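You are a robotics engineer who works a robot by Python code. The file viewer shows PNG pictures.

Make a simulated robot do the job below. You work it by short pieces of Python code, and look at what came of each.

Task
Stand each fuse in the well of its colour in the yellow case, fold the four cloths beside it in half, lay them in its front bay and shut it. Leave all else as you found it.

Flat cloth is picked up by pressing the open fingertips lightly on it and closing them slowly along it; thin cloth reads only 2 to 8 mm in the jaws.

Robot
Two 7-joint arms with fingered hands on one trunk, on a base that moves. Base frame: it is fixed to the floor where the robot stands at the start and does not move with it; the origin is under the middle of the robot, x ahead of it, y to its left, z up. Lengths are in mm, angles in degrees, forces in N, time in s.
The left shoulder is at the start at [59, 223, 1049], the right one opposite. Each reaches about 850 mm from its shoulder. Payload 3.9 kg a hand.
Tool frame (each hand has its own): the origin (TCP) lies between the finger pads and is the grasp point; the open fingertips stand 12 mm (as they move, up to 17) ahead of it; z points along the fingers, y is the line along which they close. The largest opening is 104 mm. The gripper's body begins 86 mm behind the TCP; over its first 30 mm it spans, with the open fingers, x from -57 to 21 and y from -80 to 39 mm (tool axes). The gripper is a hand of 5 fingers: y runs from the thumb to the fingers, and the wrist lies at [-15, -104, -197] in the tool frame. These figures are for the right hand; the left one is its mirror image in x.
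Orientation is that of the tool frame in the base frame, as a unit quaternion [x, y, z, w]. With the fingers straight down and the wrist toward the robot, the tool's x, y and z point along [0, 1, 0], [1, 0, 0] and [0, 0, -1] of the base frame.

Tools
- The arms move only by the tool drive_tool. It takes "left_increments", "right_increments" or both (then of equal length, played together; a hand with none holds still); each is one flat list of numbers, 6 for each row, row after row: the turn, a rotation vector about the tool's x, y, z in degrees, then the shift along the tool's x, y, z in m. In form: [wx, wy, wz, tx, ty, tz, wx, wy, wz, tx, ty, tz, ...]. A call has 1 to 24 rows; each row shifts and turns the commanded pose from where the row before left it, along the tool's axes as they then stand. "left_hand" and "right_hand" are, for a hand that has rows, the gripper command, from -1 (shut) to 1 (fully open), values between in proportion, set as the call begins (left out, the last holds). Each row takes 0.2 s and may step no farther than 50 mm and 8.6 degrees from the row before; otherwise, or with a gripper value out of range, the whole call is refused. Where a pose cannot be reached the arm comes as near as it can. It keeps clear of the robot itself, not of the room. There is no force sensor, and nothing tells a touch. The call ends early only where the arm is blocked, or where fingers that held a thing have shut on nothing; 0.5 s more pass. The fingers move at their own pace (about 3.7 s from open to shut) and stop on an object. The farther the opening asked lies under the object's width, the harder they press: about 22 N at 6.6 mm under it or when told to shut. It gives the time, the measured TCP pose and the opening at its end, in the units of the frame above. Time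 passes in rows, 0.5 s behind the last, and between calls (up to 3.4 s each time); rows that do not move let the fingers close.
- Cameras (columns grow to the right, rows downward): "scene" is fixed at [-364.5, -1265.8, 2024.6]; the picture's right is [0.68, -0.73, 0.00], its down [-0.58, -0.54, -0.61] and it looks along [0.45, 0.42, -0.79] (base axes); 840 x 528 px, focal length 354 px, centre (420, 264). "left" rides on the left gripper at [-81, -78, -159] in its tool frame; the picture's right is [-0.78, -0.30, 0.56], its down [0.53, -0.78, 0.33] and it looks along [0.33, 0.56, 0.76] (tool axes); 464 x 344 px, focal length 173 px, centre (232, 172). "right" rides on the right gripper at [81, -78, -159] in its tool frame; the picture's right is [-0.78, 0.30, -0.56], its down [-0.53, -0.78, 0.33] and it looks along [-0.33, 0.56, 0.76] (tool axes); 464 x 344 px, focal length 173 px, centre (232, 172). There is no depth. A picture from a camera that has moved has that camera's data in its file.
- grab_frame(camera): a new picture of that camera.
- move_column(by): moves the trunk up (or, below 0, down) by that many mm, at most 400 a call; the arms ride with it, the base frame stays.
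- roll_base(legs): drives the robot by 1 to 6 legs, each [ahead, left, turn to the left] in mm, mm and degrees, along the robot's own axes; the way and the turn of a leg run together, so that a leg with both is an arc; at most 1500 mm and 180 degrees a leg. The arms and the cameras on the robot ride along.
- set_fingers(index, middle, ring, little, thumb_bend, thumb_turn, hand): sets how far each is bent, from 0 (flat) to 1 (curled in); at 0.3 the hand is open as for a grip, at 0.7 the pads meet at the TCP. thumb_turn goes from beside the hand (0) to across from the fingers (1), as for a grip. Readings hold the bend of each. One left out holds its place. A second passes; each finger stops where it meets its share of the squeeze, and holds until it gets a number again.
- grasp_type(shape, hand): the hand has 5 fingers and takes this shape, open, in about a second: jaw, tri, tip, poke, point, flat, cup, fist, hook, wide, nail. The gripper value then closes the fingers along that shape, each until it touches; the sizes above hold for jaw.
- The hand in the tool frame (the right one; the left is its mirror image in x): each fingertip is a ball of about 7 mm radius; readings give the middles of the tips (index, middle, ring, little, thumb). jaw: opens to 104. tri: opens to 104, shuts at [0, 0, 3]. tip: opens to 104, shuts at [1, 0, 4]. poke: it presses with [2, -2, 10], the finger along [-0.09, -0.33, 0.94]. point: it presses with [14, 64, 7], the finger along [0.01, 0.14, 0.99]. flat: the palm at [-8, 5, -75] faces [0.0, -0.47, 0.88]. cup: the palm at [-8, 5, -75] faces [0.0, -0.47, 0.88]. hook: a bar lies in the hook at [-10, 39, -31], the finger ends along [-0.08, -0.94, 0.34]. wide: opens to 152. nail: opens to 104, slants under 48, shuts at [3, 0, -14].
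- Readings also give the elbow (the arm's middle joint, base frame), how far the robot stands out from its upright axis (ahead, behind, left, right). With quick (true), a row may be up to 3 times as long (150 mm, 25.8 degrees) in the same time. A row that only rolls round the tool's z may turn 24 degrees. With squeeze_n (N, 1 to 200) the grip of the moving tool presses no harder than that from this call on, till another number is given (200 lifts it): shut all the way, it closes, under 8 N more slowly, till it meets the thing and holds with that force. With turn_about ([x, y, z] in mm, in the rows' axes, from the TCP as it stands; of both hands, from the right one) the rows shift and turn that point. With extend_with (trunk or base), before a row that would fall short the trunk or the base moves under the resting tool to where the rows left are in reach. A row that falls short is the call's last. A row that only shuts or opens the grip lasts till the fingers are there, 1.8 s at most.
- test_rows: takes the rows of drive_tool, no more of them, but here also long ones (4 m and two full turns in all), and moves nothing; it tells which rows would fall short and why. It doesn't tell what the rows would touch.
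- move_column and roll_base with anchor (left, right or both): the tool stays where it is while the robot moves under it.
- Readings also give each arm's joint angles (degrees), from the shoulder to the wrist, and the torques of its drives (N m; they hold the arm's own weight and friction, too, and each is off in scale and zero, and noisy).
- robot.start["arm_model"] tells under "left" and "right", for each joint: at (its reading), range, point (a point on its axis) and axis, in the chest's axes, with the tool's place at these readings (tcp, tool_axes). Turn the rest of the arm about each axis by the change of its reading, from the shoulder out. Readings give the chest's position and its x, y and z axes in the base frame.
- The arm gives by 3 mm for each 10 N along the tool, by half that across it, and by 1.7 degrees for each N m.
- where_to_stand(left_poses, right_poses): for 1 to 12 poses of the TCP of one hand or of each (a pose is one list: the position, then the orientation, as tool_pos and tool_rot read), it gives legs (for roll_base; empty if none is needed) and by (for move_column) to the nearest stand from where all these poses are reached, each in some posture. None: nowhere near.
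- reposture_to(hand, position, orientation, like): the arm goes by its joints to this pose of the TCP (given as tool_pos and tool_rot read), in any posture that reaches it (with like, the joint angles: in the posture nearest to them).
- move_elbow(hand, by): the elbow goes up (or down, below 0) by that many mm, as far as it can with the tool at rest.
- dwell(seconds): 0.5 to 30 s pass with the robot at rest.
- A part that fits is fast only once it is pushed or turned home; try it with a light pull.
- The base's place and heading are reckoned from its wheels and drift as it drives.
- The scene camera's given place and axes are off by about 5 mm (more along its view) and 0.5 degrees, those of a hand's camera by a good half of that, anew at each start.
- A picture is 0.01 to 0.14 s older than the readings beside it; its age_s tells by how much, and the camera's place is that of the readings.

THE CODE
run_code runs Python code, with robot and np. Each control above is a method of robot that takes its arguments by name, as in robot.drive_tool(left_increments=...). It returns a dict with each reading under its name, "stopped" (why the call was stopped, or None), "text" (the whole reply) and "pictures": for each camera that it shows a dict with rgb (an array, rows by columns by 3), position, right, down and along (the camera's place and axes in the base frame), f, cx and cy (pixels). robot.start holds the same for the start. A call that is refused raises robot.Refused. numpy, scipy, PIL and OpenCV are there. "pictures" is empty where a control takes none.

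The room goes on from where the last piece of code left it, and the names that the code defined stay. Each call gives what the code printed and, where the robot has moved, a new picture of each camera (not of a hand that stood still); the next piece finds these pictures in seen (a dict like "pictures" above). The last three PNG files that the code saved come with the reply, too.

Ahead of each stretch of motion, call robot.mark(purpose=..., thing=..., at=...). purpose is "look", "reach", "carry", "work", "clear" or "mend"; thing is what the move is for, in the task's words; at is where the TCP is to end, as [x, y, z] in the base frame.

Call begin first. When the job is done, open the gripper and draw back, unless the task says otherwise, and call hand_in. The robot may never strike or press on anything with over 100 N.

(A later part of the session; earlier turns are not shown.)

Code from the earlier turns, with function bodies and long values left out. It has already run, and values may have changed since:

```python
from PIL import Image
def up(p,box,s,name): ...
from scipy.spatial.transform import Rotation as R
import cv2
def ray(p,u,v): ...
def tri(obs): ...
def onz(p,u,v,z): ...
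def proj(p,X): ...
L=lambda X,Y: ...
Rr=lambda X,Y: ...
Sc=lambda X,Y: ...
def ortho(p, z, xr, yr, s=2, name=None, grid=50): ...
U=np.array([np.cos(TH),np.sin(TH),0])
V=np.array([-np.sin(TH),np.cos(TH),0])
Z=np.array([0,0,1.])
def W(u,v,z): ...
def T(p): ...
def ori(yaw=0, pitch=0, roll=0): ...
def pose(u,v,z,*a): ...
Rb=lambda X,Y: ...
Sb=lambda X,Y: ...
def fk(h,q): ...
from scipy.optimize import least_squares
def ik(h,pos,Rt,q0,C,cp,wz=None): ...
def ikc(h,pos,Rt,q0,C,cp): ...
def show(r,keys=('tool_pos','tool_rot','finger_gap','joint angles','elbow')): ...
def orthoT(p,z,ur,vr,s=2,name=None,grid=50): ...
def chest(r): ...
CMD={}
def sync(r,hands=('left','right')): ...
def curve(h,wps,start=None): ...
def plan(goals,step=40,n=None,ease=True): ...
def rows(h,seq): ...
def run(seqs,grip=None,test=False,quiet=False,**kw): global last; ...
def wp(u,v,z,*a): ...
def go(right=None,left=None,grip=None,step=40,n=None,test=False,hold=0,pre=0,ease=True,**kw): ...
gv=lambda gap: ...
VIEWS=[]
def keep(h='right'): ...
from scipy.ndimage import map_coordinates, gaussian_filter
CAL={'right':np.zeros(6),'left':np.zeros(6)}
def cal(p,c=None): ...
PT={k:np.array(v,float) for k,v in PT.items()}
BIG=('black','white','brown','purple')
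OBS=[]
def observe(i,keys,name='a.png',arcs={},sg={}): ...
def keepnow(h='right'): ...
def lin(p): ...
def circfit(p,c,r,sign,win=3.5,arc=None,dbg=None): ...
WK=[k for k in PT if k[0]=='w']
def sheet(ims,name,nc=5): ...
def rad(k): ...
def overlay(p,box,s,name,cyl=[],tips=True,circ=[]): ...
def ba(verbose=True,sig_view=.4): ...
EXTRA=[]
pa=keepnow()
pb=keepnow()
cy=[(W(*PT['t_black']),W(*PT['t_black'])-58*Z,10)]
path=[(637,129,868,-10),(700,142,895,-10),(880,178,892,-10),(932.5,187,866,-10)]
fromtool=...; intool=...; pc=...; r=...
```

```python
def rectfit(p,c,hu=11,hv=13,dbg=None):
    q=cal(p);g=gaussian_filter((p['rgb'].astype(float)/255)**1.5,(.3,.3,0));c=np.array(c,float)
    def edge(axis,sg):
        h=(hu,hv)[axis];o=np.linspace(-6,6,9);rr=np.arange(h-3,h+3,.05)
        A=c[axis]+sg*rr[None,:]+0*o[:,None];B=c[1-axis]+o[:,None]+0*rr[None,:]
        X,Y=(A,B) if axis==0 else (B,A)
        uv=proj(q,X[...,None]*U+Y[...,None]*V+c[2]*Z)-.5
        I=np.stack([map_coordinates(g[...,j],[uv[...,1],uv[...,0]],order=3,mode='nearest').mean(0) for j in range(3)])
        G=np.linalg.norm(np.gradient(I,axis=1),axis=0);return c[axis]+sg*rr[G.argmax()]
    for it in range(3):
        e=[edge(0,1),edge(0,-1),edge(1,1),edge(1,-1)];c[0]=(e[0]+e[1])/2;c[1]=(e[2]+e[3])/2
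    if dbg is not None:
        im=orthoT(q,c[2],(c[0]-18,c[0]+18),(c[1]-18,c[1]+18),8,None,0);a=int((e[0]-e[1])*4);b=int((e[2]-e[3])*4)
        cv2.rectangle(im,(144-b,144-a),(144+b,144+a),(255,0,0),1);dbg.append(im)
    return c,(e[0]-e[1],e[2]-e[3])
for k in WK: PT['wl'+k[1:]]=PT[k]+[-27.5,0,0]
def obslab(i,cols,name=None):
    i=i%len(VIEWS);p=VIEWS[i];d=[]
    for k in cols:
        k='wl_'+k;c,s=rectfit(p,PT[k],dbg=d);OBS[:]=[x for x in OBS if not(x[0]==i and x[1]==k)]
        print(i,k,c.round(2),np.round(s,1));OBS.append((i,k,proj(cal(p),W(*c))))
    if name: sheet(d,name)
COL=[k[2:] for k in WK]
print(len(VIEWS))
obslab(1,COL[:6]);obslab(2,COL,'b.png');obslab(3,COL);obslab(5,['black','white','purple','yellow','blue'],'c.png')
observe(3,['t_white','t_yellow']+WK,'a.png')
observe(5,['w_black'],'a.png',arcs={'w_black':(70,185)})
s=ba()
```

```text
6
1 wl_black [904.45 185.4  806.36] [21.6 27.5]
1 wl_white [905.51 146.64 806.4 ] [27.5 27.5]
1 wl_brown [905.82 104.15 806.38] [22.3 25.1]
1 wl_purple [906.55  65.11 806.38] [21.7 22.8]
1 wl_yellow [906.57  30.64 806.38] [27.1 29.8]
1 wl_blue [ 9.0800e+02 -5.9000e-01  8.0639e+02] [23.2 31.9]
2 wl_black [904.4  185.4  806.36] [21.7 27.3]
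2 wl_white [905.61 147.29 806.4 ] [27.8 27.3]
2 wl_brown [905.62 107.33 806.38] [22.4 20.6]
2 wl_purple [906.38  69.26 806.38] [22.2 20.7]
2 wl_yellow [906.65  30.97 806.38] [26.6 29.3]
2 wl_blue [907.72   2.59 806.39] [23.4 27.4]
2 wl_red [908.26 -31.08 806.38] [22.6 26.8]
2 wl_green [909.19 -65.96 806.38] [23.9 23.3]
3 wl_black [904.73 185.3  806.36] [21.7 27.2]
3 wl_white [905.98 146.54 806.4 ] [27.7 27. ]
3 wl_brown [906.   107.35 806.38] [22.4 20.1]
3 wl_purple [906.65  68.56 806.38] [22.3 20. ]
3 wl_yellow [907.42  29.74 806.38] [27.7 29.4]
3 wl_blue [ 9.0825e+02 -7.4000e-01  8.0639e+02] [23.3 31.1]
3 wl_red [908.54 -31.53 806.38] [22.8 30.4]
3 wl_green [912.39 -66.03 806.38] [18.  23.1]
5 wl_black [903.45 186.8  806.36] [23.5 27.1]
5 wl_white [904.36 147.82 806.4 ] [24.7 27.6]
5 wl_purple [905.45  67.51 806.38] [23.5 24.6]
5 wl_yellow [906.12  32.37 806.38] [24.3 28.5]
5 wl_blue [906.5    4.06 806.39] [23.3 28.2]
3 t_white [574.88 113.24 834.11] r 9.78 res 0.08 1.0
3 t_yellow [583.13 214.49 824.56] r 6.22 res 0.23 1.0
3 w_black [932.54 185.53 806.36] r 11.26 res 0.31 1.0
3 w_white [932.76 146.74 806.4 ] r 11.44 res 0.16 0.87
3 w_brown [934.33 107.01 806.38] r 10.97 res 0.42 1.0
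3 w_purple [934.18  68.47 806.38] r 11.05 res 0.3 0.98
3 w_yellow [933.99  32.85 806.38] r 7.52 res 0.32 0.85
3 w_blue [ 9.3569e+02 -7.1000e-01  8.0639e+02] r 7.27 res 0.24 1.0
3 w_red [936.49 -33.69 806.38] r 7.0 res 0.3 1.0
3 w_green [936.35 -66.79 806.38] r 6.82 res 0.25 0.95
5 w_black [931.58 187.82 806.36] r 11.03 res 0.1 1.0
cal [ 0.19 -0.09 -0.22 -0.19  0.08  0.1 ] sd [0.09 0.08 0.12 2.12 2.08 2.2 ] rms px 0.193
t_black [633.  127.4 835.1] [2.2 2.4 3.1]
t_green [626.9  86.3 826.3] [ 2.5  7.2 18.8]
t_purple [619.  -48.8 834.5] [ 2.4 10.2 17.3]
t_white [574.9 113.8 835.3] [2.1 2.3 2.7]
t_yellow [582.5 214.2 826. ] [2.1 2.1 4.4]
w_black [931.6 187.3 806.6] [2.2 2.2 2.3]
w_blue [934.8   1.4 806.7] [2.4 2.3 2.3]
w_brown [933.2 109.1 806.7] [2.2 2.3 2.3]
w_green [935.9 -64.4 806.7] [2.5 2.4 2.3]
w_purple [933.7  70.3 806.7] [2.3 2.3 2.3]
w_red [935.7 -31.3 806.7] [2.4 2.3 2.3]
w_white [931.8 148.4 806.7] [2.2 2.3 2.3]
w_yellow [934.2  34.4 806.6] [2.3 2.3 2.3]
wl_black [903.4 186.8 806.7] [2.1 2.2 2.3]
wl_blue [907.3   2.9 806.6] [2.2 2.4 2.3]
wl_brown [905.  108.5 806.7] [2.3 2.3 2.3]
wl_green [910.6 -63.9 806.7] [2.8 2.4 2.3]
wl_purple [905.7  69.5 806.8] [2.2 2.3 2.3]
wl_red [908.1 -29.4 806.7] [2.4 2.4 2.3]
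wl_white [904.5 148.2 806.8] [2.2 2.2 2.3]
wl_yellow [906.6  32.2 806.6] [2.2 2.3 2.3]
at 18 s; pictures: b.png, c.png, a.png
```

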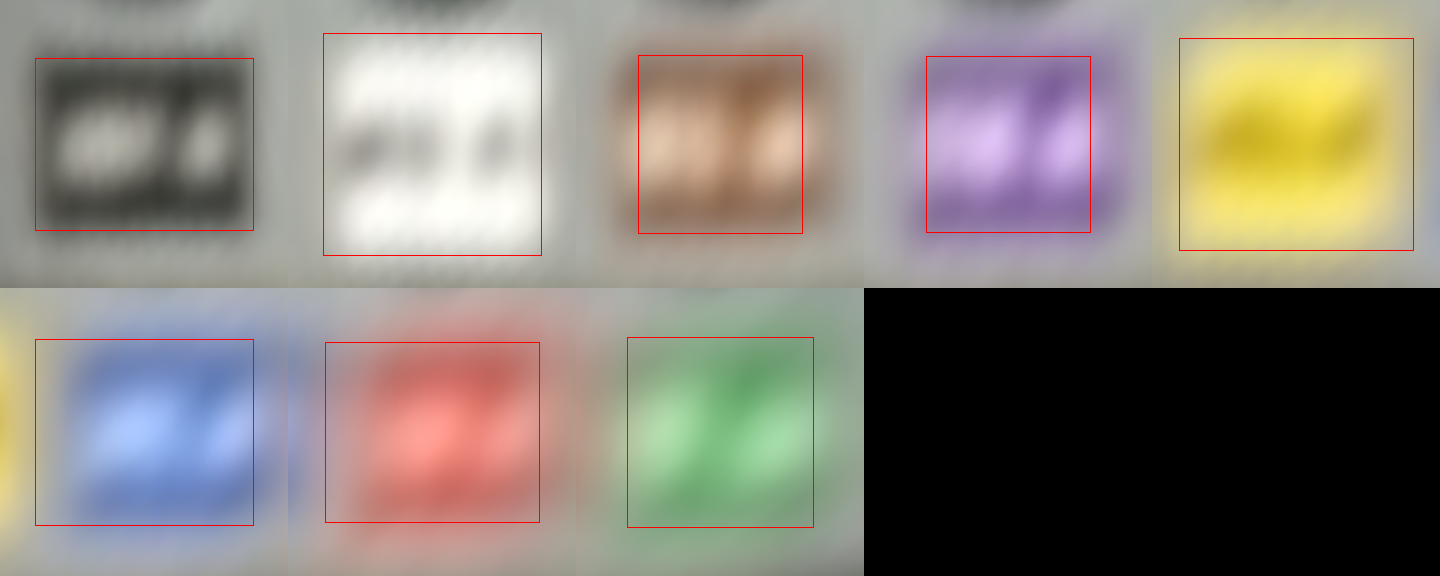

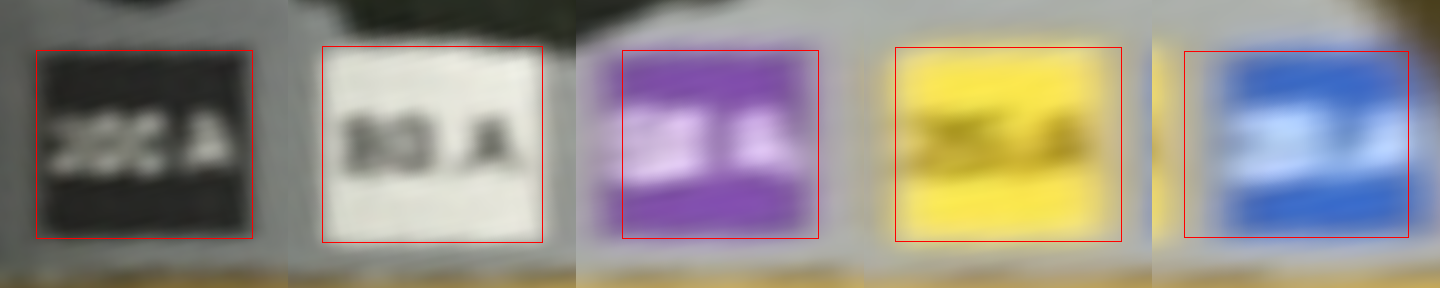

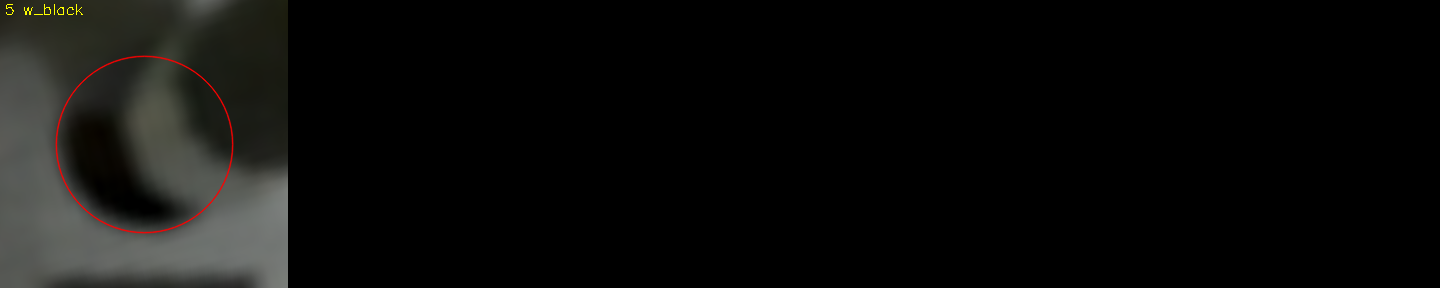

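```python
OBS[:]=[o for o in OBS if not(o[1].startswith('wl') and o[1][3:] not in('black','white'))]
observe(3,['t_black'],'a.png',sg={'t_black':-1})
s=ba()
def profile(p,top,axis,r,s0=-5,s1=70,half=35):
    # brightness along the side of a cylinder that faces the camera
    q=cal(p);axis=axis/np.linalg.norm(axis);d=q['position']-top;d-=axis*(d@axis);d/=np.linalg.norm(d);e=np.cross(axis,d)
    ss=np.arange(s0,s1,.25);an=np.radians(np.arange(-90,91,2))
    X=top+ss[:,None,None]*axis+r*(np.cos(an)[None,:,None]*d+np.sin(an)[None,:,None]*e)
    uv=(proj(q,X)-.5).astype(np.float32);im=cv2.remap(p['rgb'],uv[...,0],uv[...,1],cv2.INTER_CUBIC)
    im=cv2.resize((255*(im/255.)**.6).astype(np.uint8),None,fx=2.5,fy=2.5)
    for s_ in range(0,s1,10): cv2.putText(im,'-'+str(s_),(0,int((s_-s0)*10)+4),0,.45,(255,0,0),1)
    return im
ims=[profile(VIEWS[i],W(*PT[k]),-Z,10) for i,k in ((1,'t_black'),(2,'t_black'),(3,'t_black'),(4,'t_black'),(3,'t_white'))]
ft=intool(pb,W(*PT['t_black']));print(ft)
ims.append(profile(pc,fromtool(pc,ft),-Z,10))
sheet(ims,'b.png',6)
# table height from the cloth corners
for i in (0,1,2,3): orthoT(cal(VIEWS[i]),776,(520,850),(190,290),3,None,10)
sheet([orthoT(cal(VIEWS[i]),776,(765,835),(200,270),5,None,10) for i in (0,1,2,3,5)]+[orthoT(cal(VIEWS[i]),776,(505,575),(200,270),5,None,10) for i in (0,1,2,3,5)],'c.png',5)
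```

```text
3 t_black [633.19 126.93 835.06] r 9.46 res 0.16 0.97
cal [ 0.18 -0.05 -0.26  0.22 -0.38  0.04] sd [0.1  0.1  0.12 2.2  2.2  2.28] rms px 0.086
t_black [632.3 128.6 836.6] [2.3 2.4 2.7]
t_green [626.6  87.  826.1] [ 2.6  7.2 18.8]
t_purple [618.9 -48.2 834.2] [ 2.6 10.2 17.4]
t_white [574.7 114.4 835.2] [2.2 2.4 2.7]
t_yellow [582.2 214.9 826.3] [2.2 2.2 4.4]
w_black [931.2 188.3 806.9] [2.3 2.4 2.4]
w_blue [934.4   2.6 807. ] [2.5 2.5 2.4]
w_brown [932.8 110.2 807. ] [2.4 2.4 2.4]
w_green [935.5 -63.1 807. ] [2.7 2.7 2.4]
w_purple [933.3  71.4 807. ] [2.4 2.4 2.4]
w_red [935.3 -30.1 807. ] [2.6 2.6 2.4]
w_white [931.4 149.4 807. ] [2.3 2.4 2.4]
w_yellow [933.8  35.5 807. ] [2.5 2.5 2.4]
wl_black [903.1 187.7 807. ] [2.2 2.4 2.4]
wl_white [904.2 149.2 807.1] [2.3 2.4 2.4]
[ 0.42751124 -0.14795668 -9.03252219]
at 18 s; pictures: a.png, b.png, c.png
```

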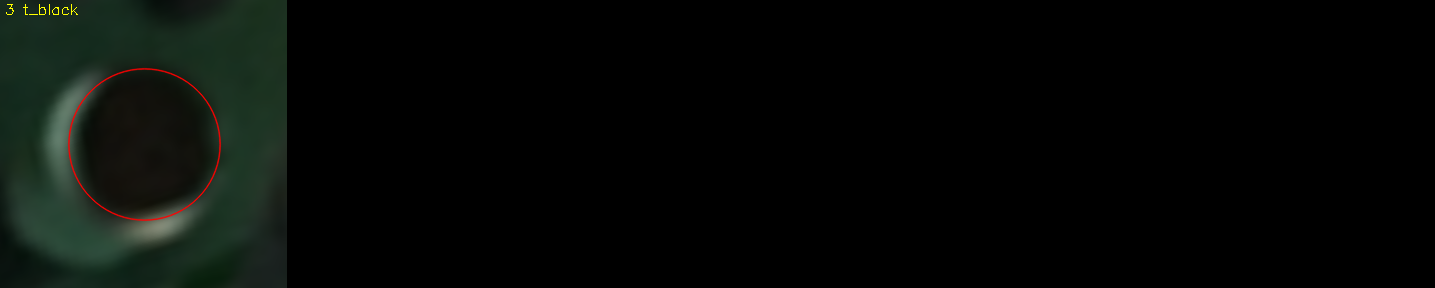

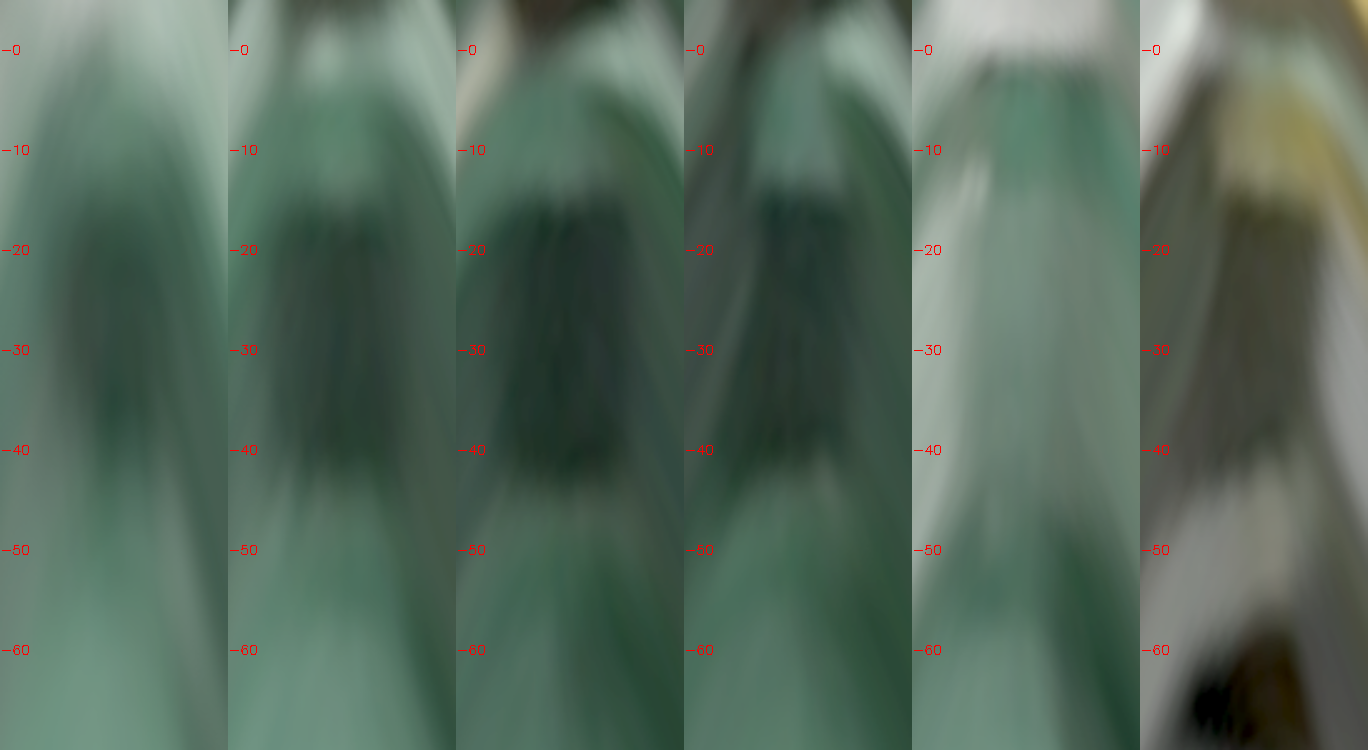

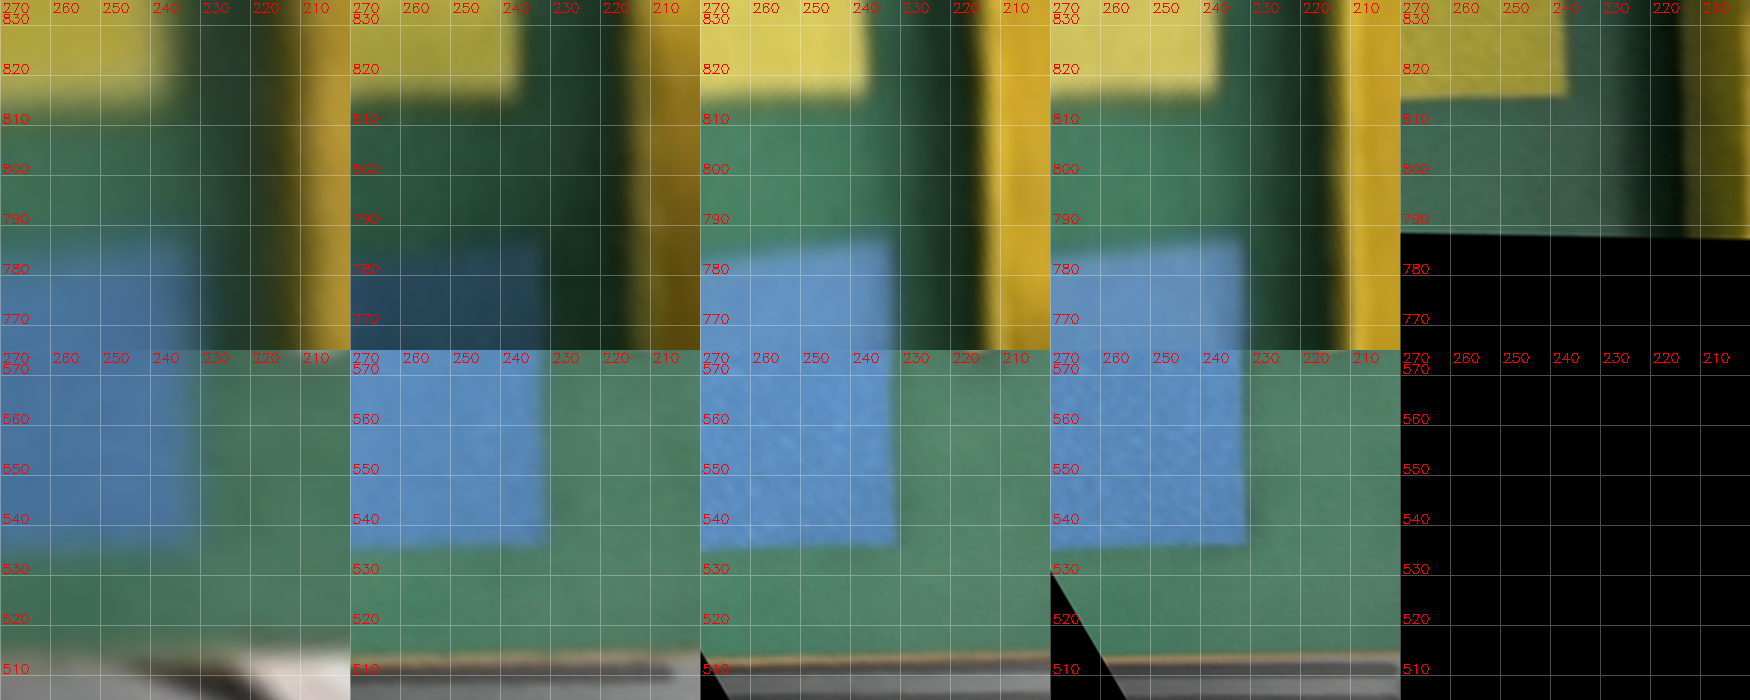

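```python
def ringview(p,c,r,z,lab=''):
    q=cal(p);s_=10;im=orthoT(q,z,(c[0]-17,c[0]+17),(c[1]-17,c[1]+17),s_,None,0);im=(255*(im/255.)**.6).astype(np.uint8)
    cv2.circle(im,(170*16,170*16),int(r*s_*16),(255,0,0),1,cv2.LINE_AA,4);cv2.putText(im,lab,(4,14),0,.5,(255,255,0),1);return im
ims=[]
c0=np.array([632.7,127.7]);dz=pc['tcp'][2]-pa['tcp'][2]
c1=T(fromtool(pc,intool(pa,W(*c0,800))))[:2];print(c1,dz)
for p_,c_,d in ((pa,c0,0),(pc,c1,dz)):
    for z,r_,sg,arc in ((835,9.5,-1,None),(821,10.3,1,(80,190)),(789,9.5,-1,(80,190)),(775,10.3,1,(80,190))):
        o=circfit(p_,[*c_,z+d],r_,sg,arc=arc);print(z,None if o is None else ((o[0][:2]-c_).round(2),round(o[1],2),round(o[2],2)))
        ims.append(ringview(p_,c_,r_,z+d,str(z)))
sheet(ims,'a.png',4)
print(circfit(pc,PT['w_black'],11.2,-1,arc=(70,185)))
```

```text
[931.95248089 185.834078  ] 39.0
835 (array([ 0.26, -0.19]), np.float64(9.46), np.float64(0.16))
821 (array([ 0.2 , -0.72]), np.float64(10.3), np.float64(0.11))
789 (array([-0.12, -0.02]), np.float64(9.51), np.float64(0.11))
775 None
835 (array([1.77, 0.34]), np.float64(9.66), np.float64(0.17))
821 (array([ 1.63, -0.15]), np.float64(10.29), np.float64(0.08))
789 (array([-0.77, -1.39]), np.float64(9.52), np.float64(0.12))
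775 (array([-0.1 , -2.87]), np.float64(10.3), np.float64(0.09))
(array([931.21173088, 188.67060442, 806.88502569]), np.float64(11.220248635163225), np.float64(0.060745905489676844), np.float64(1.0))
at 18 s; pictures: a.png
```

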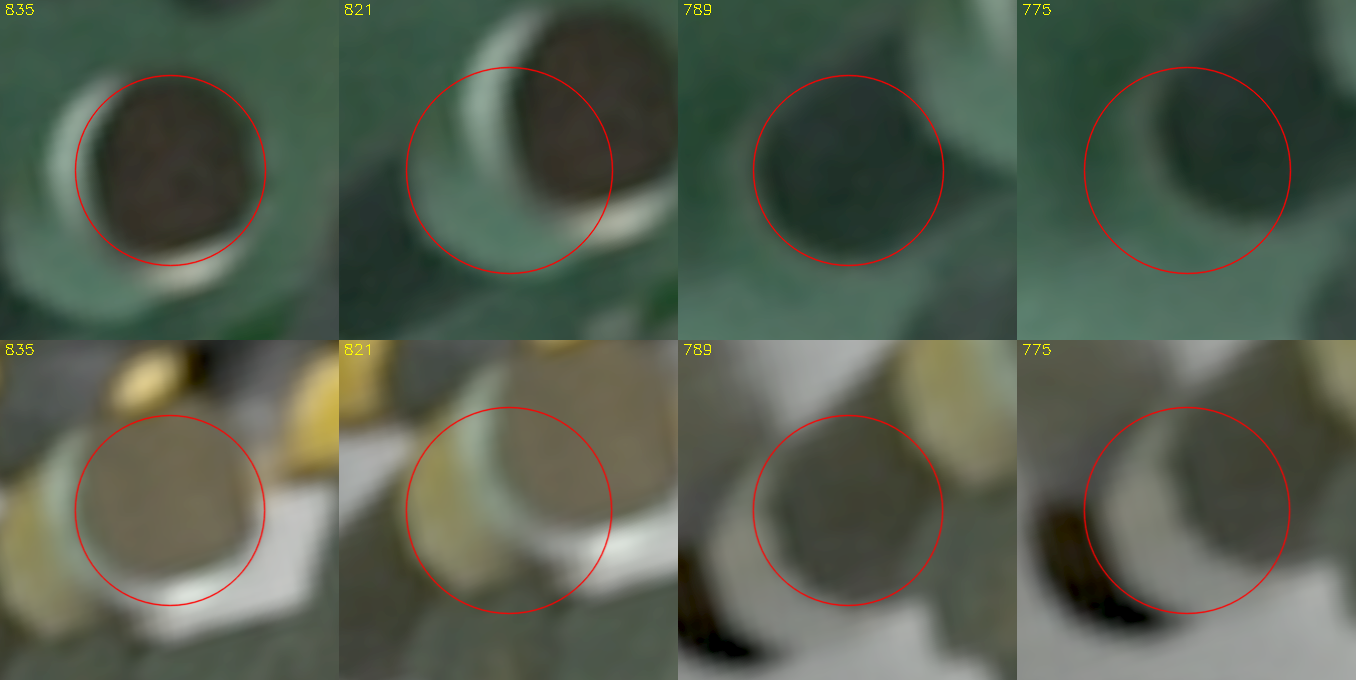

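```python
def align(p,B,axis,target,h='right',extra=R.identity()):
    # B: foot, axis: upward axis of the held fuse (base frame, at picture p); returns commanded pose that stands the foot upright at target
    a=axis/np.linalg.norm(axis);v=np.cross(a,Z);d=extra*R.from_rotvec(v/ max(np.linalg.norm(v),1e-9)*np.arcsin(np.linalg.norm(v)))
    tcp=target+d.apply(p['tcp']-B)
    return (p['cmd'][0]+(tcp-p['tcp']),d*p['cmd'][1])
pc['cmd']=CMD['right']
B=W(931.15,183.5,814);ax=W(.047,.041,1)
g=align(pc,B,ax,W(931.2,188.4,809.5))
r=run(plan({'right':[g]},n=2))
pd=keepnow();pd['cmd']=CMD['right']
Bn=fromtool(pd,intool(pc,B));an=pd['rot'].apply(pc['rot'].inv().apply(ax/np.linalg.norm(ax)));print(T(Bn),T(an))
sheet([overlay(pd,(185,180,250,235),11,None,cyl=[(Bn+60*an,Bn,10.3)],circ=[(W(*PT['w_black']),11.2)],tips=False),overlay(pd,(185,180,250,235),11,None,tips=False)],'a.png',2)
```

```text
right t 19.2 T [929.5 189.9 861.7] err [-0.6  0.2  0.2] 0.4 gap 11.4 q [  86.   12.  -98.   52. -124.   54. -114.] elb [ 576.    8. 1119.]
[931.1829901  189.21022516 809.04957737] [1.32138571e-03 1.96286943e-04 9.99999108e-01]
at 19 s; pictures: scene, right, a.png
```

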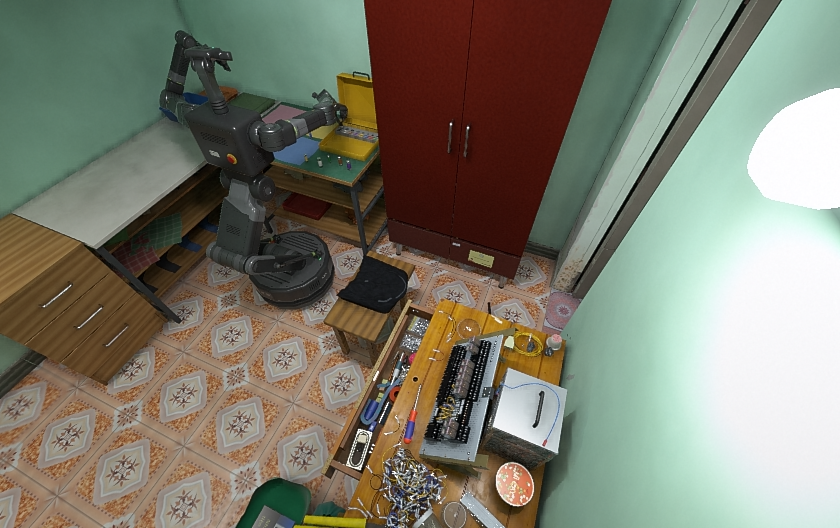

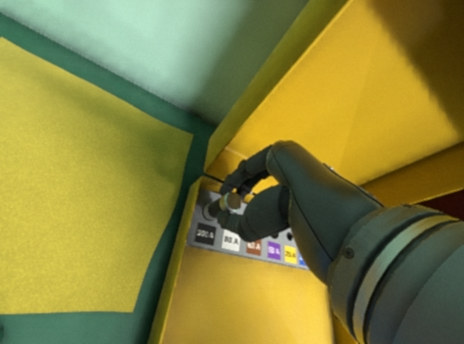

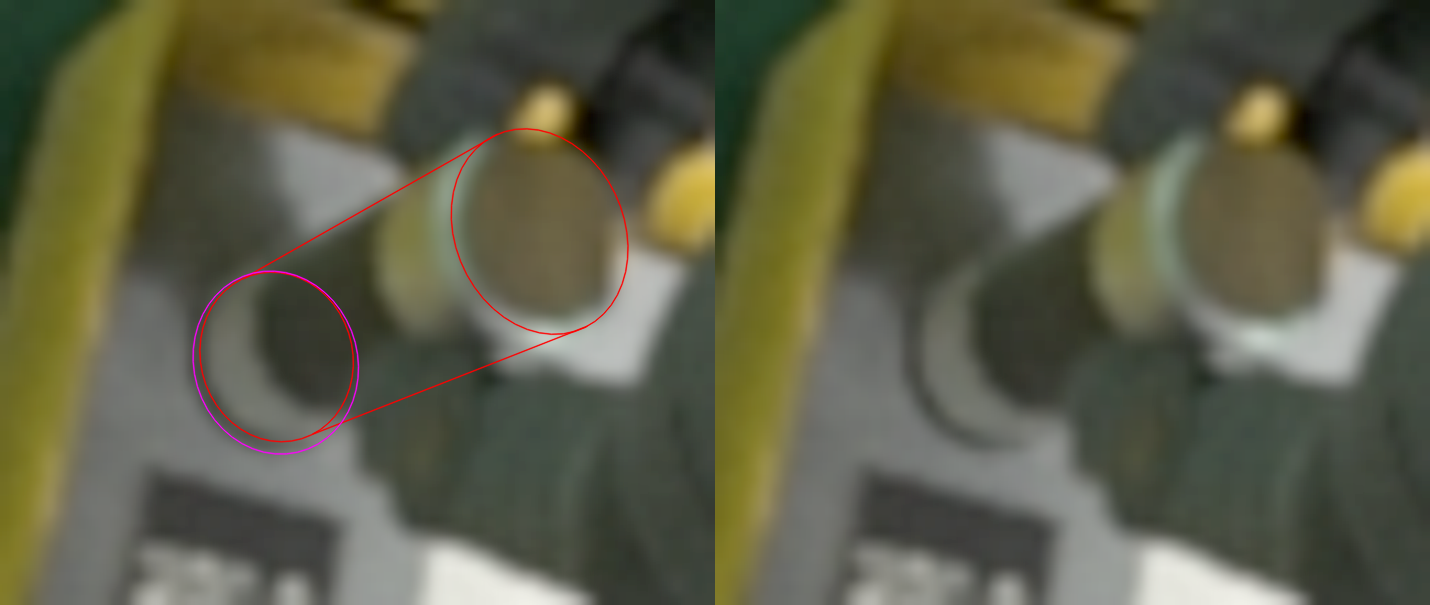

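```python
def rel(d,h='right'): return (CMD[h][0]+W(*d),CMD[h][1])
r=run(plan({'right':[rel((0,-.3,-27))]},n=5))
print(r['right_fingertips'])
pe=keepnow()
Bn=fromtool(pe,intool(pc,B));print(T(Bn))
sheet([overlay(pe,(185,180,250,235),11,None,cyl=[(Bn+60*an,Bn,10.3)],circ=[(W(*PT['w_black']),11.2)],tips=False),overlay(pe,(185,180,250,235),11,None,tips=False)],'a.png',2)
```

```text
right t 21.2 T [929.1 190.  835. ] err [-1.   0.5  0.5] 0.22 gap 10.9 q [  83.   11.  -99.   50. -125.   51. -113.] elb [ 574.   12. 1105.]
[[8.8, 10.9, 4.8], [-9.1, 10.0, 3.9], [-25.0, -4.4, -66.4], [-37.2, -6.0, -70.1], [1.3, -18.1, 2.5]]
[931.19246836 189.37112072 782.36328152]
at 21 s; pictures: scene, right, a.png
```

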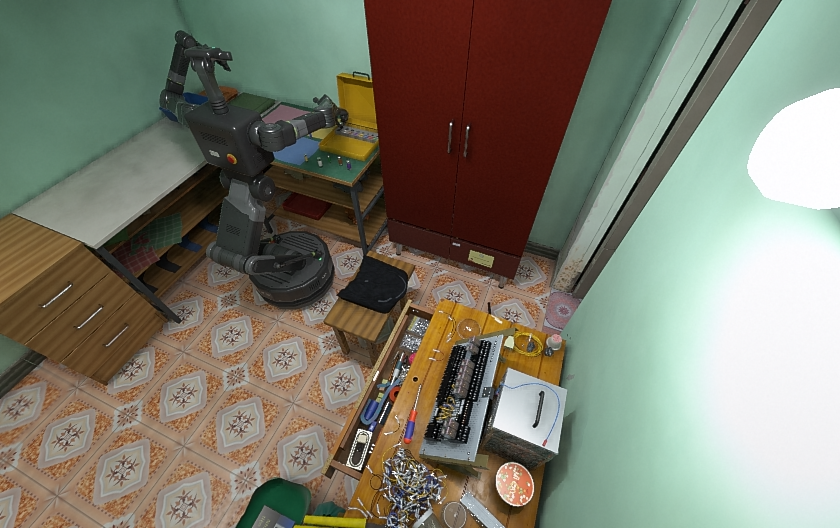

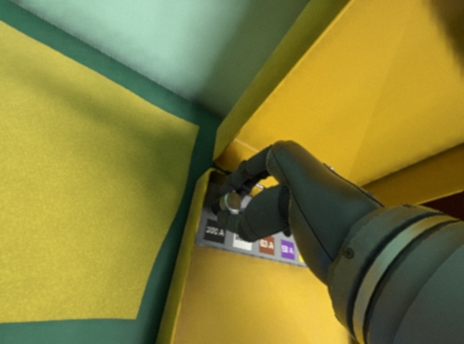

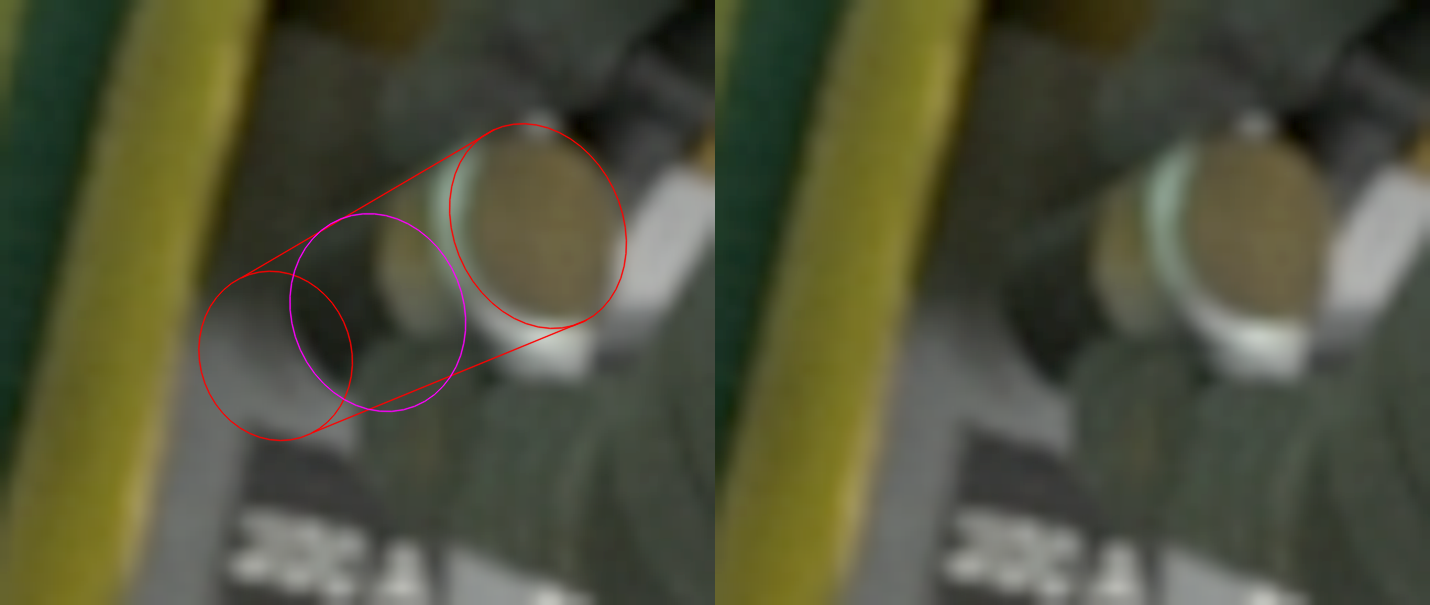

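```python
FIX=ori(-10).inv()*CMD['right'][1];print(FIX.as_rotvec(degrees=True))
def fw(u,v,z,yaw=-10): return (W(u,v,z),ori(yaw)*FIX)
robot.mark(purpose='clear',thing='black fuse',at=list(W(925,188,870)))
r=run(plan({'right':[rel((0,0,-2))]},n=1));
r=run({'right':[CMD['right']]},grip={'right':gv(38)})
pf=keepnow();print(r['right_fingertips'])
overlay(pf,(185,170,260,240),11,'a.png',tips=False)
o=circfit(pf,[931.2,188.5,838],9.5,0);print(o)
for y in (-10,15,40):
    r=run(plan({'right':[rel((-3,0,35)),fw(800,160,895,y),fw(600,118,880,y),fw(574,114,860,y),fw(574,114,827,y)]}),test=True)
```

```text
[-2.24116576e+00  2.77745820e+00 -6.36213784e-15]
right t 21.6 T [929.  189.5 834.9] err [-1.1  0.   2.4] 0.22 gap 11.1 q [  83.   12. -100.   50. -126.   51. -113.] elb [ 574.   12. 1105.]
right t 23.0 T [929.3 188.9 832.6] err [-0.7 -0.5  0.1] 0.22 gap 37.5 q [  83.   11. -100.   49. -125.   51. -113.] elb [ 573.   13. 1104.]
[[8.1, 27.1, 4.0], [-8.8, 25.6, 3.8], [-24.6, -7.7, -57.3], [-37.4, -7.7, -62.7], [0.2, -27.8, 2.9]]
(array([932.76048848, 186.24658351, 838.        ]), np.float64(9.819059646692835), np.float64(0.12025555751551131), np.float64(0.8))
13 rows: every row is in reach
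right fingertips at the last pose, as now bent (base frame): [[530.0, 306.0, 824.0], [532.0, 289.0, 823.0], [500.0, 265.0, 882.0], [500.0, 253.0, 888.0], [478.0, 290.0, 823.0]]
13 rows: every row is in reach
right fingertips at the last pose, as now bent (base frame): [[523.0, 316.0, 825.0], [531.0, 301.0, 824.0], [513.0, 266.0, 883.0], [518.0, 255.0, 888.0], [482.0, 279.0, 823.0]]
16 rows: every row is in reach
right fingertips at the last pose, as now bent (base frame): [[512.0, 322.0, 824.0], [526.0, 312.0, 824.0], [524.0, 272.0, 882.0], [534.0, 264.0, 888.0], [491.0, 271.0, 823.0]]
at 23 s; pictures: scene, right, a.png
```

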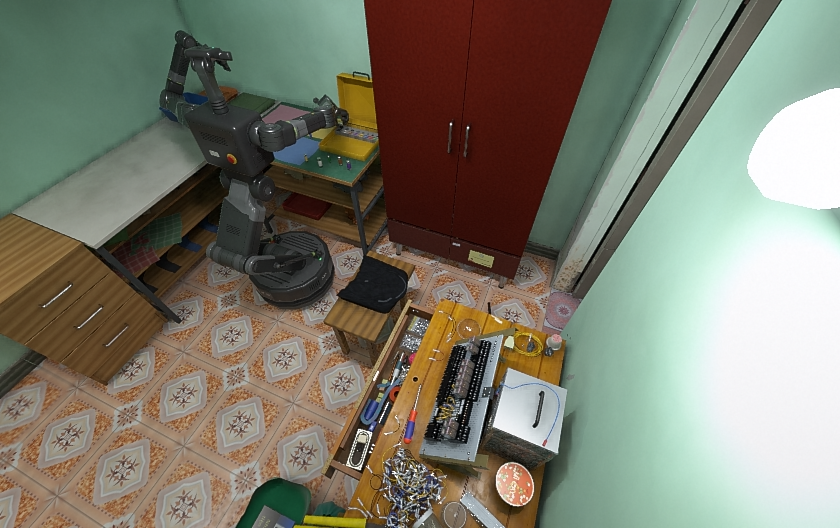

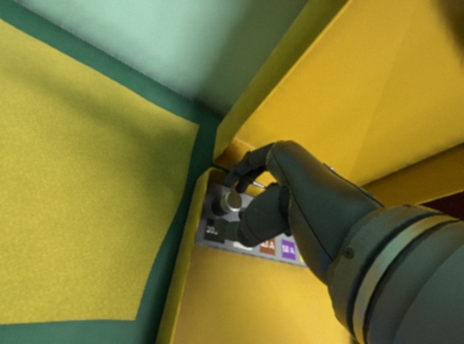

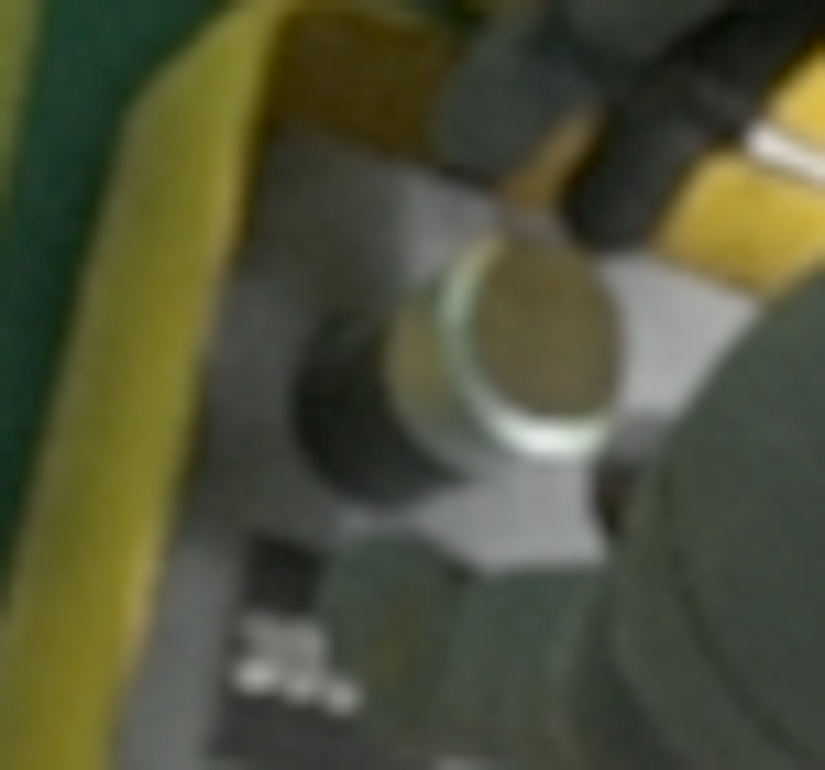

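```python
BIAS=np.array([-.9,0,.5])
def gpose(k,yaw=-10,off=(0.3,2.0),drop=7.5,dz=0):
    Rr_=ori(yaw)*FIX;c=W(*PT['t_'+k]);o=ori(yaw).apply([off[0],off[1],0])
    return (c-o-W(*BIAS)+Z*(dz-drop),Rr_)
robot.mark(purpose='reach',thing='white fuse',at=list(gpose('white')[0]))
r=run(plan({'right':[rel((-3,0,33)),fw(800,160,890),fw(605,118,878),gpose('white',dz=30),gpose('white')]},step=36),grip={'right':gv(40)})
pa=keepnow()
overlay(pa,(180,160,270,250),8,'a.png',cyl=[(W(*PT['t_white']),W(*PT['t_white'])-60*Z,10.3)])
orthoT(cal(pa),826,(560,680),(-80,240),4,'b.png',20)
```

```text
right t 26.9 T [572.3 113.9 827.1] err [-1.3 -0.5 -0.1] 0.08 gap 38.7 q [  80.   50. -114.  140. -160.   87.  -67.] elb [ 473. -182. 1105.]
at 27 s; pictures: scene, right, a.png, b.png
```

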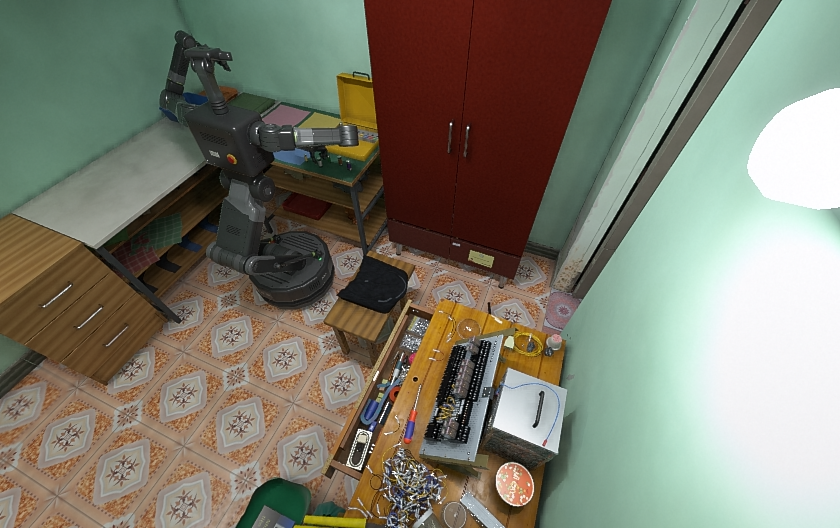

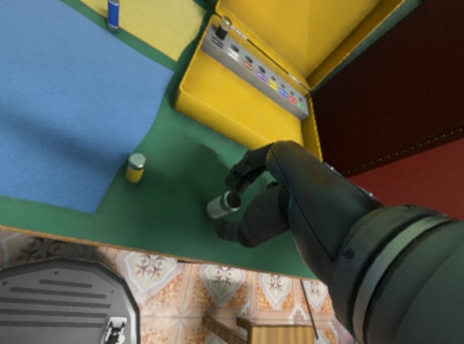

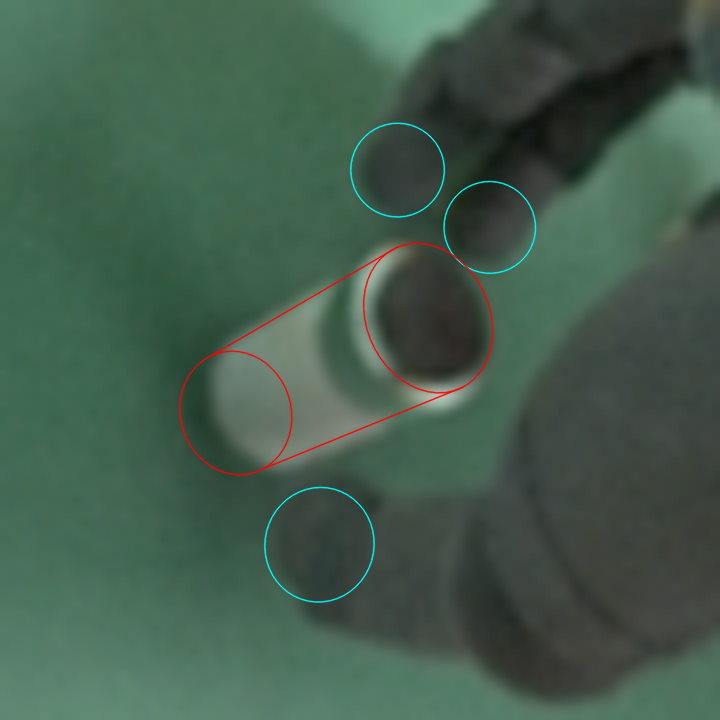

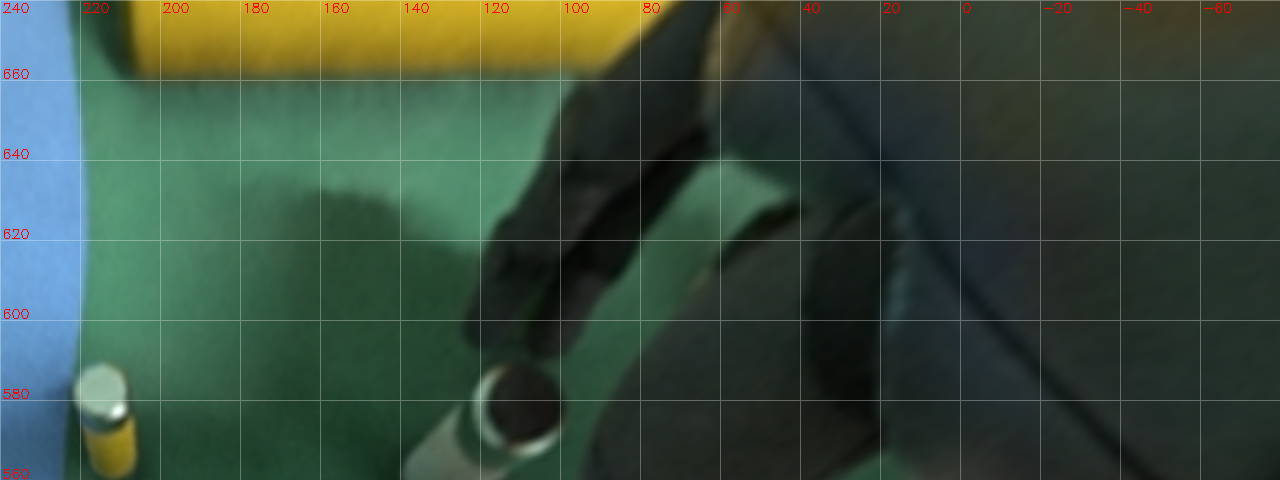

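```python
def close(N=8):
    r=run({'right':[CMD['right']]*2},grip={'right':-1},squeeze_n=N);print(r['right_fingertips']);return r
def hover(k,pa,Bz=813,yaw=-10):
    b=intool(pa,W(*PT['t_'+k][:2],775));Rr_=ori(yaw)*FIX
    return (W(*PT['w_'+k][:2],Bz)-Rr_.apply(b)-W(*BIAS),Rr_)
def rings(p,pa,k,name='a.png',sa=(1,-1,1)):
    big=k in BIG;L_=60 if big else 50;cap=14 if big else 12;rc=10.3 if big else 6.3
    c0=PT['t_'+k][:2];ims=[]
    for p_ in (pa,p):
        out=[]
        for z,r_,sg,arc in ((775+L_,rc-.8,0,None),(775+L_-cap,rc,sa[0],(80,190)),(775+cap,rc-.8,sa[1],(80,190)),(775,rc,sa[2],(80,190))):
            c=T(fromtool(p_,intool(pa,W(*c0,z))))
            o=circfit(p_,c,r_,sg,arc=arc,win=3);out.append(None if o is None else (o[0][:2]-c[:2]).round(1).tolist())
            ims.append(ringview(p_,c,r_,c[2],str(z)))
        print(out)
    sheet(ims,name,4)
    Bn=fromtool(p,intool(pa,W(*c0,775)));an=p['rot'].apply(pa['rot'].inv().apply(Z))
    o=circfit(p,PT['w_'+k],rc+.9,-1,arc=(70,185),win=2.5)
    print('foot',T(Bn).round(1),'axis',T(an).round(3),'well',PT['w_'+k].round(1),'seen',None if o is None else (o[0].round(1),round(o[2],2)))
    sheet([overlay(p,(185,180,250,235),11,None,cyl=[(Bn+L_*an,Bn,rc)],circ=[(W(*PT['w_'+k]),rc+.9)],tips=False),overlay(p,(185,180,250,235),11,None,tips=False)],'b.png',2)
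    return Bn,an
r=close()
robot.mark(purpose='carry',thing='white fuse',at=list(hover('white',pa,781)[0]))
s=plan({'right':[rel((6,1,38)),fw(650,122,890),fw(870,146,890),hover('white',pa)]},step=36)
r=run(s,test=True)
if 'every row' in r['text']:
    r=run(s);print(r['right_fingertips']);pc=keepnow();pc['cmd']=CMD['right']
    Bn,an=rings(pc,pa,'white',sa=(-1,1,1))
```

```text
right t 29.1 T [572.6 114.7 827.5] err [-0.9  0.3  0.3] 0.08 gap 13.8 q [  80.   50. -114.  140. -160.   87.  -66.] elb [ 474. -181. 1105.]
[[8.5, 12.5, 3.4], [-8.9, 13.1, 3.6], [-25.3, -7.0, -62.3], [-35.7, -8.1, -68.0], [-0.5, -16.7, 3.3]]
13 rows: every row is in reach
right fingertips at the last pose, as now bent (base frame): [[841.0, 454.0, 862.0], [844.0, 436.0, 861.0], [825.0, 414.0, 925.0], [825.0, 402.0, 930.0], [813.0, 440.0, 861.0]]
right t 32.2 T [928.9 149.1 864.3] err [-0.9  0.2 -0.3] 0.16 gap 11.8 q [  87.   18. -100.   56. -123.   52. -115.] elb [ 570.  -25. 1125.]
[[8.4, 14.3, 5.0], [-8.7, 11.3, 4.4], [-24.5, -4.3, -66.5], [-37.1, -5.8, -70.6], [0.9, -17.3, 3.7]]
[[-0.3, -0.4], [-0.1, -0.6], [-1.0, 0.5], None]
[[1.5, -0.4], [0.3, -1.4], [-0.9, 3.2], [0.7, -2.8]]
foot [931.3 149.7 812.2] axis [ 0.001 -0.002  1.   ] well [931.4 149.4 807. ] seen (array([932.3, 149.9, 807. ]), np.float64(0.13))
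at 32 s; pictures: scene, right, a.png, b.png
```

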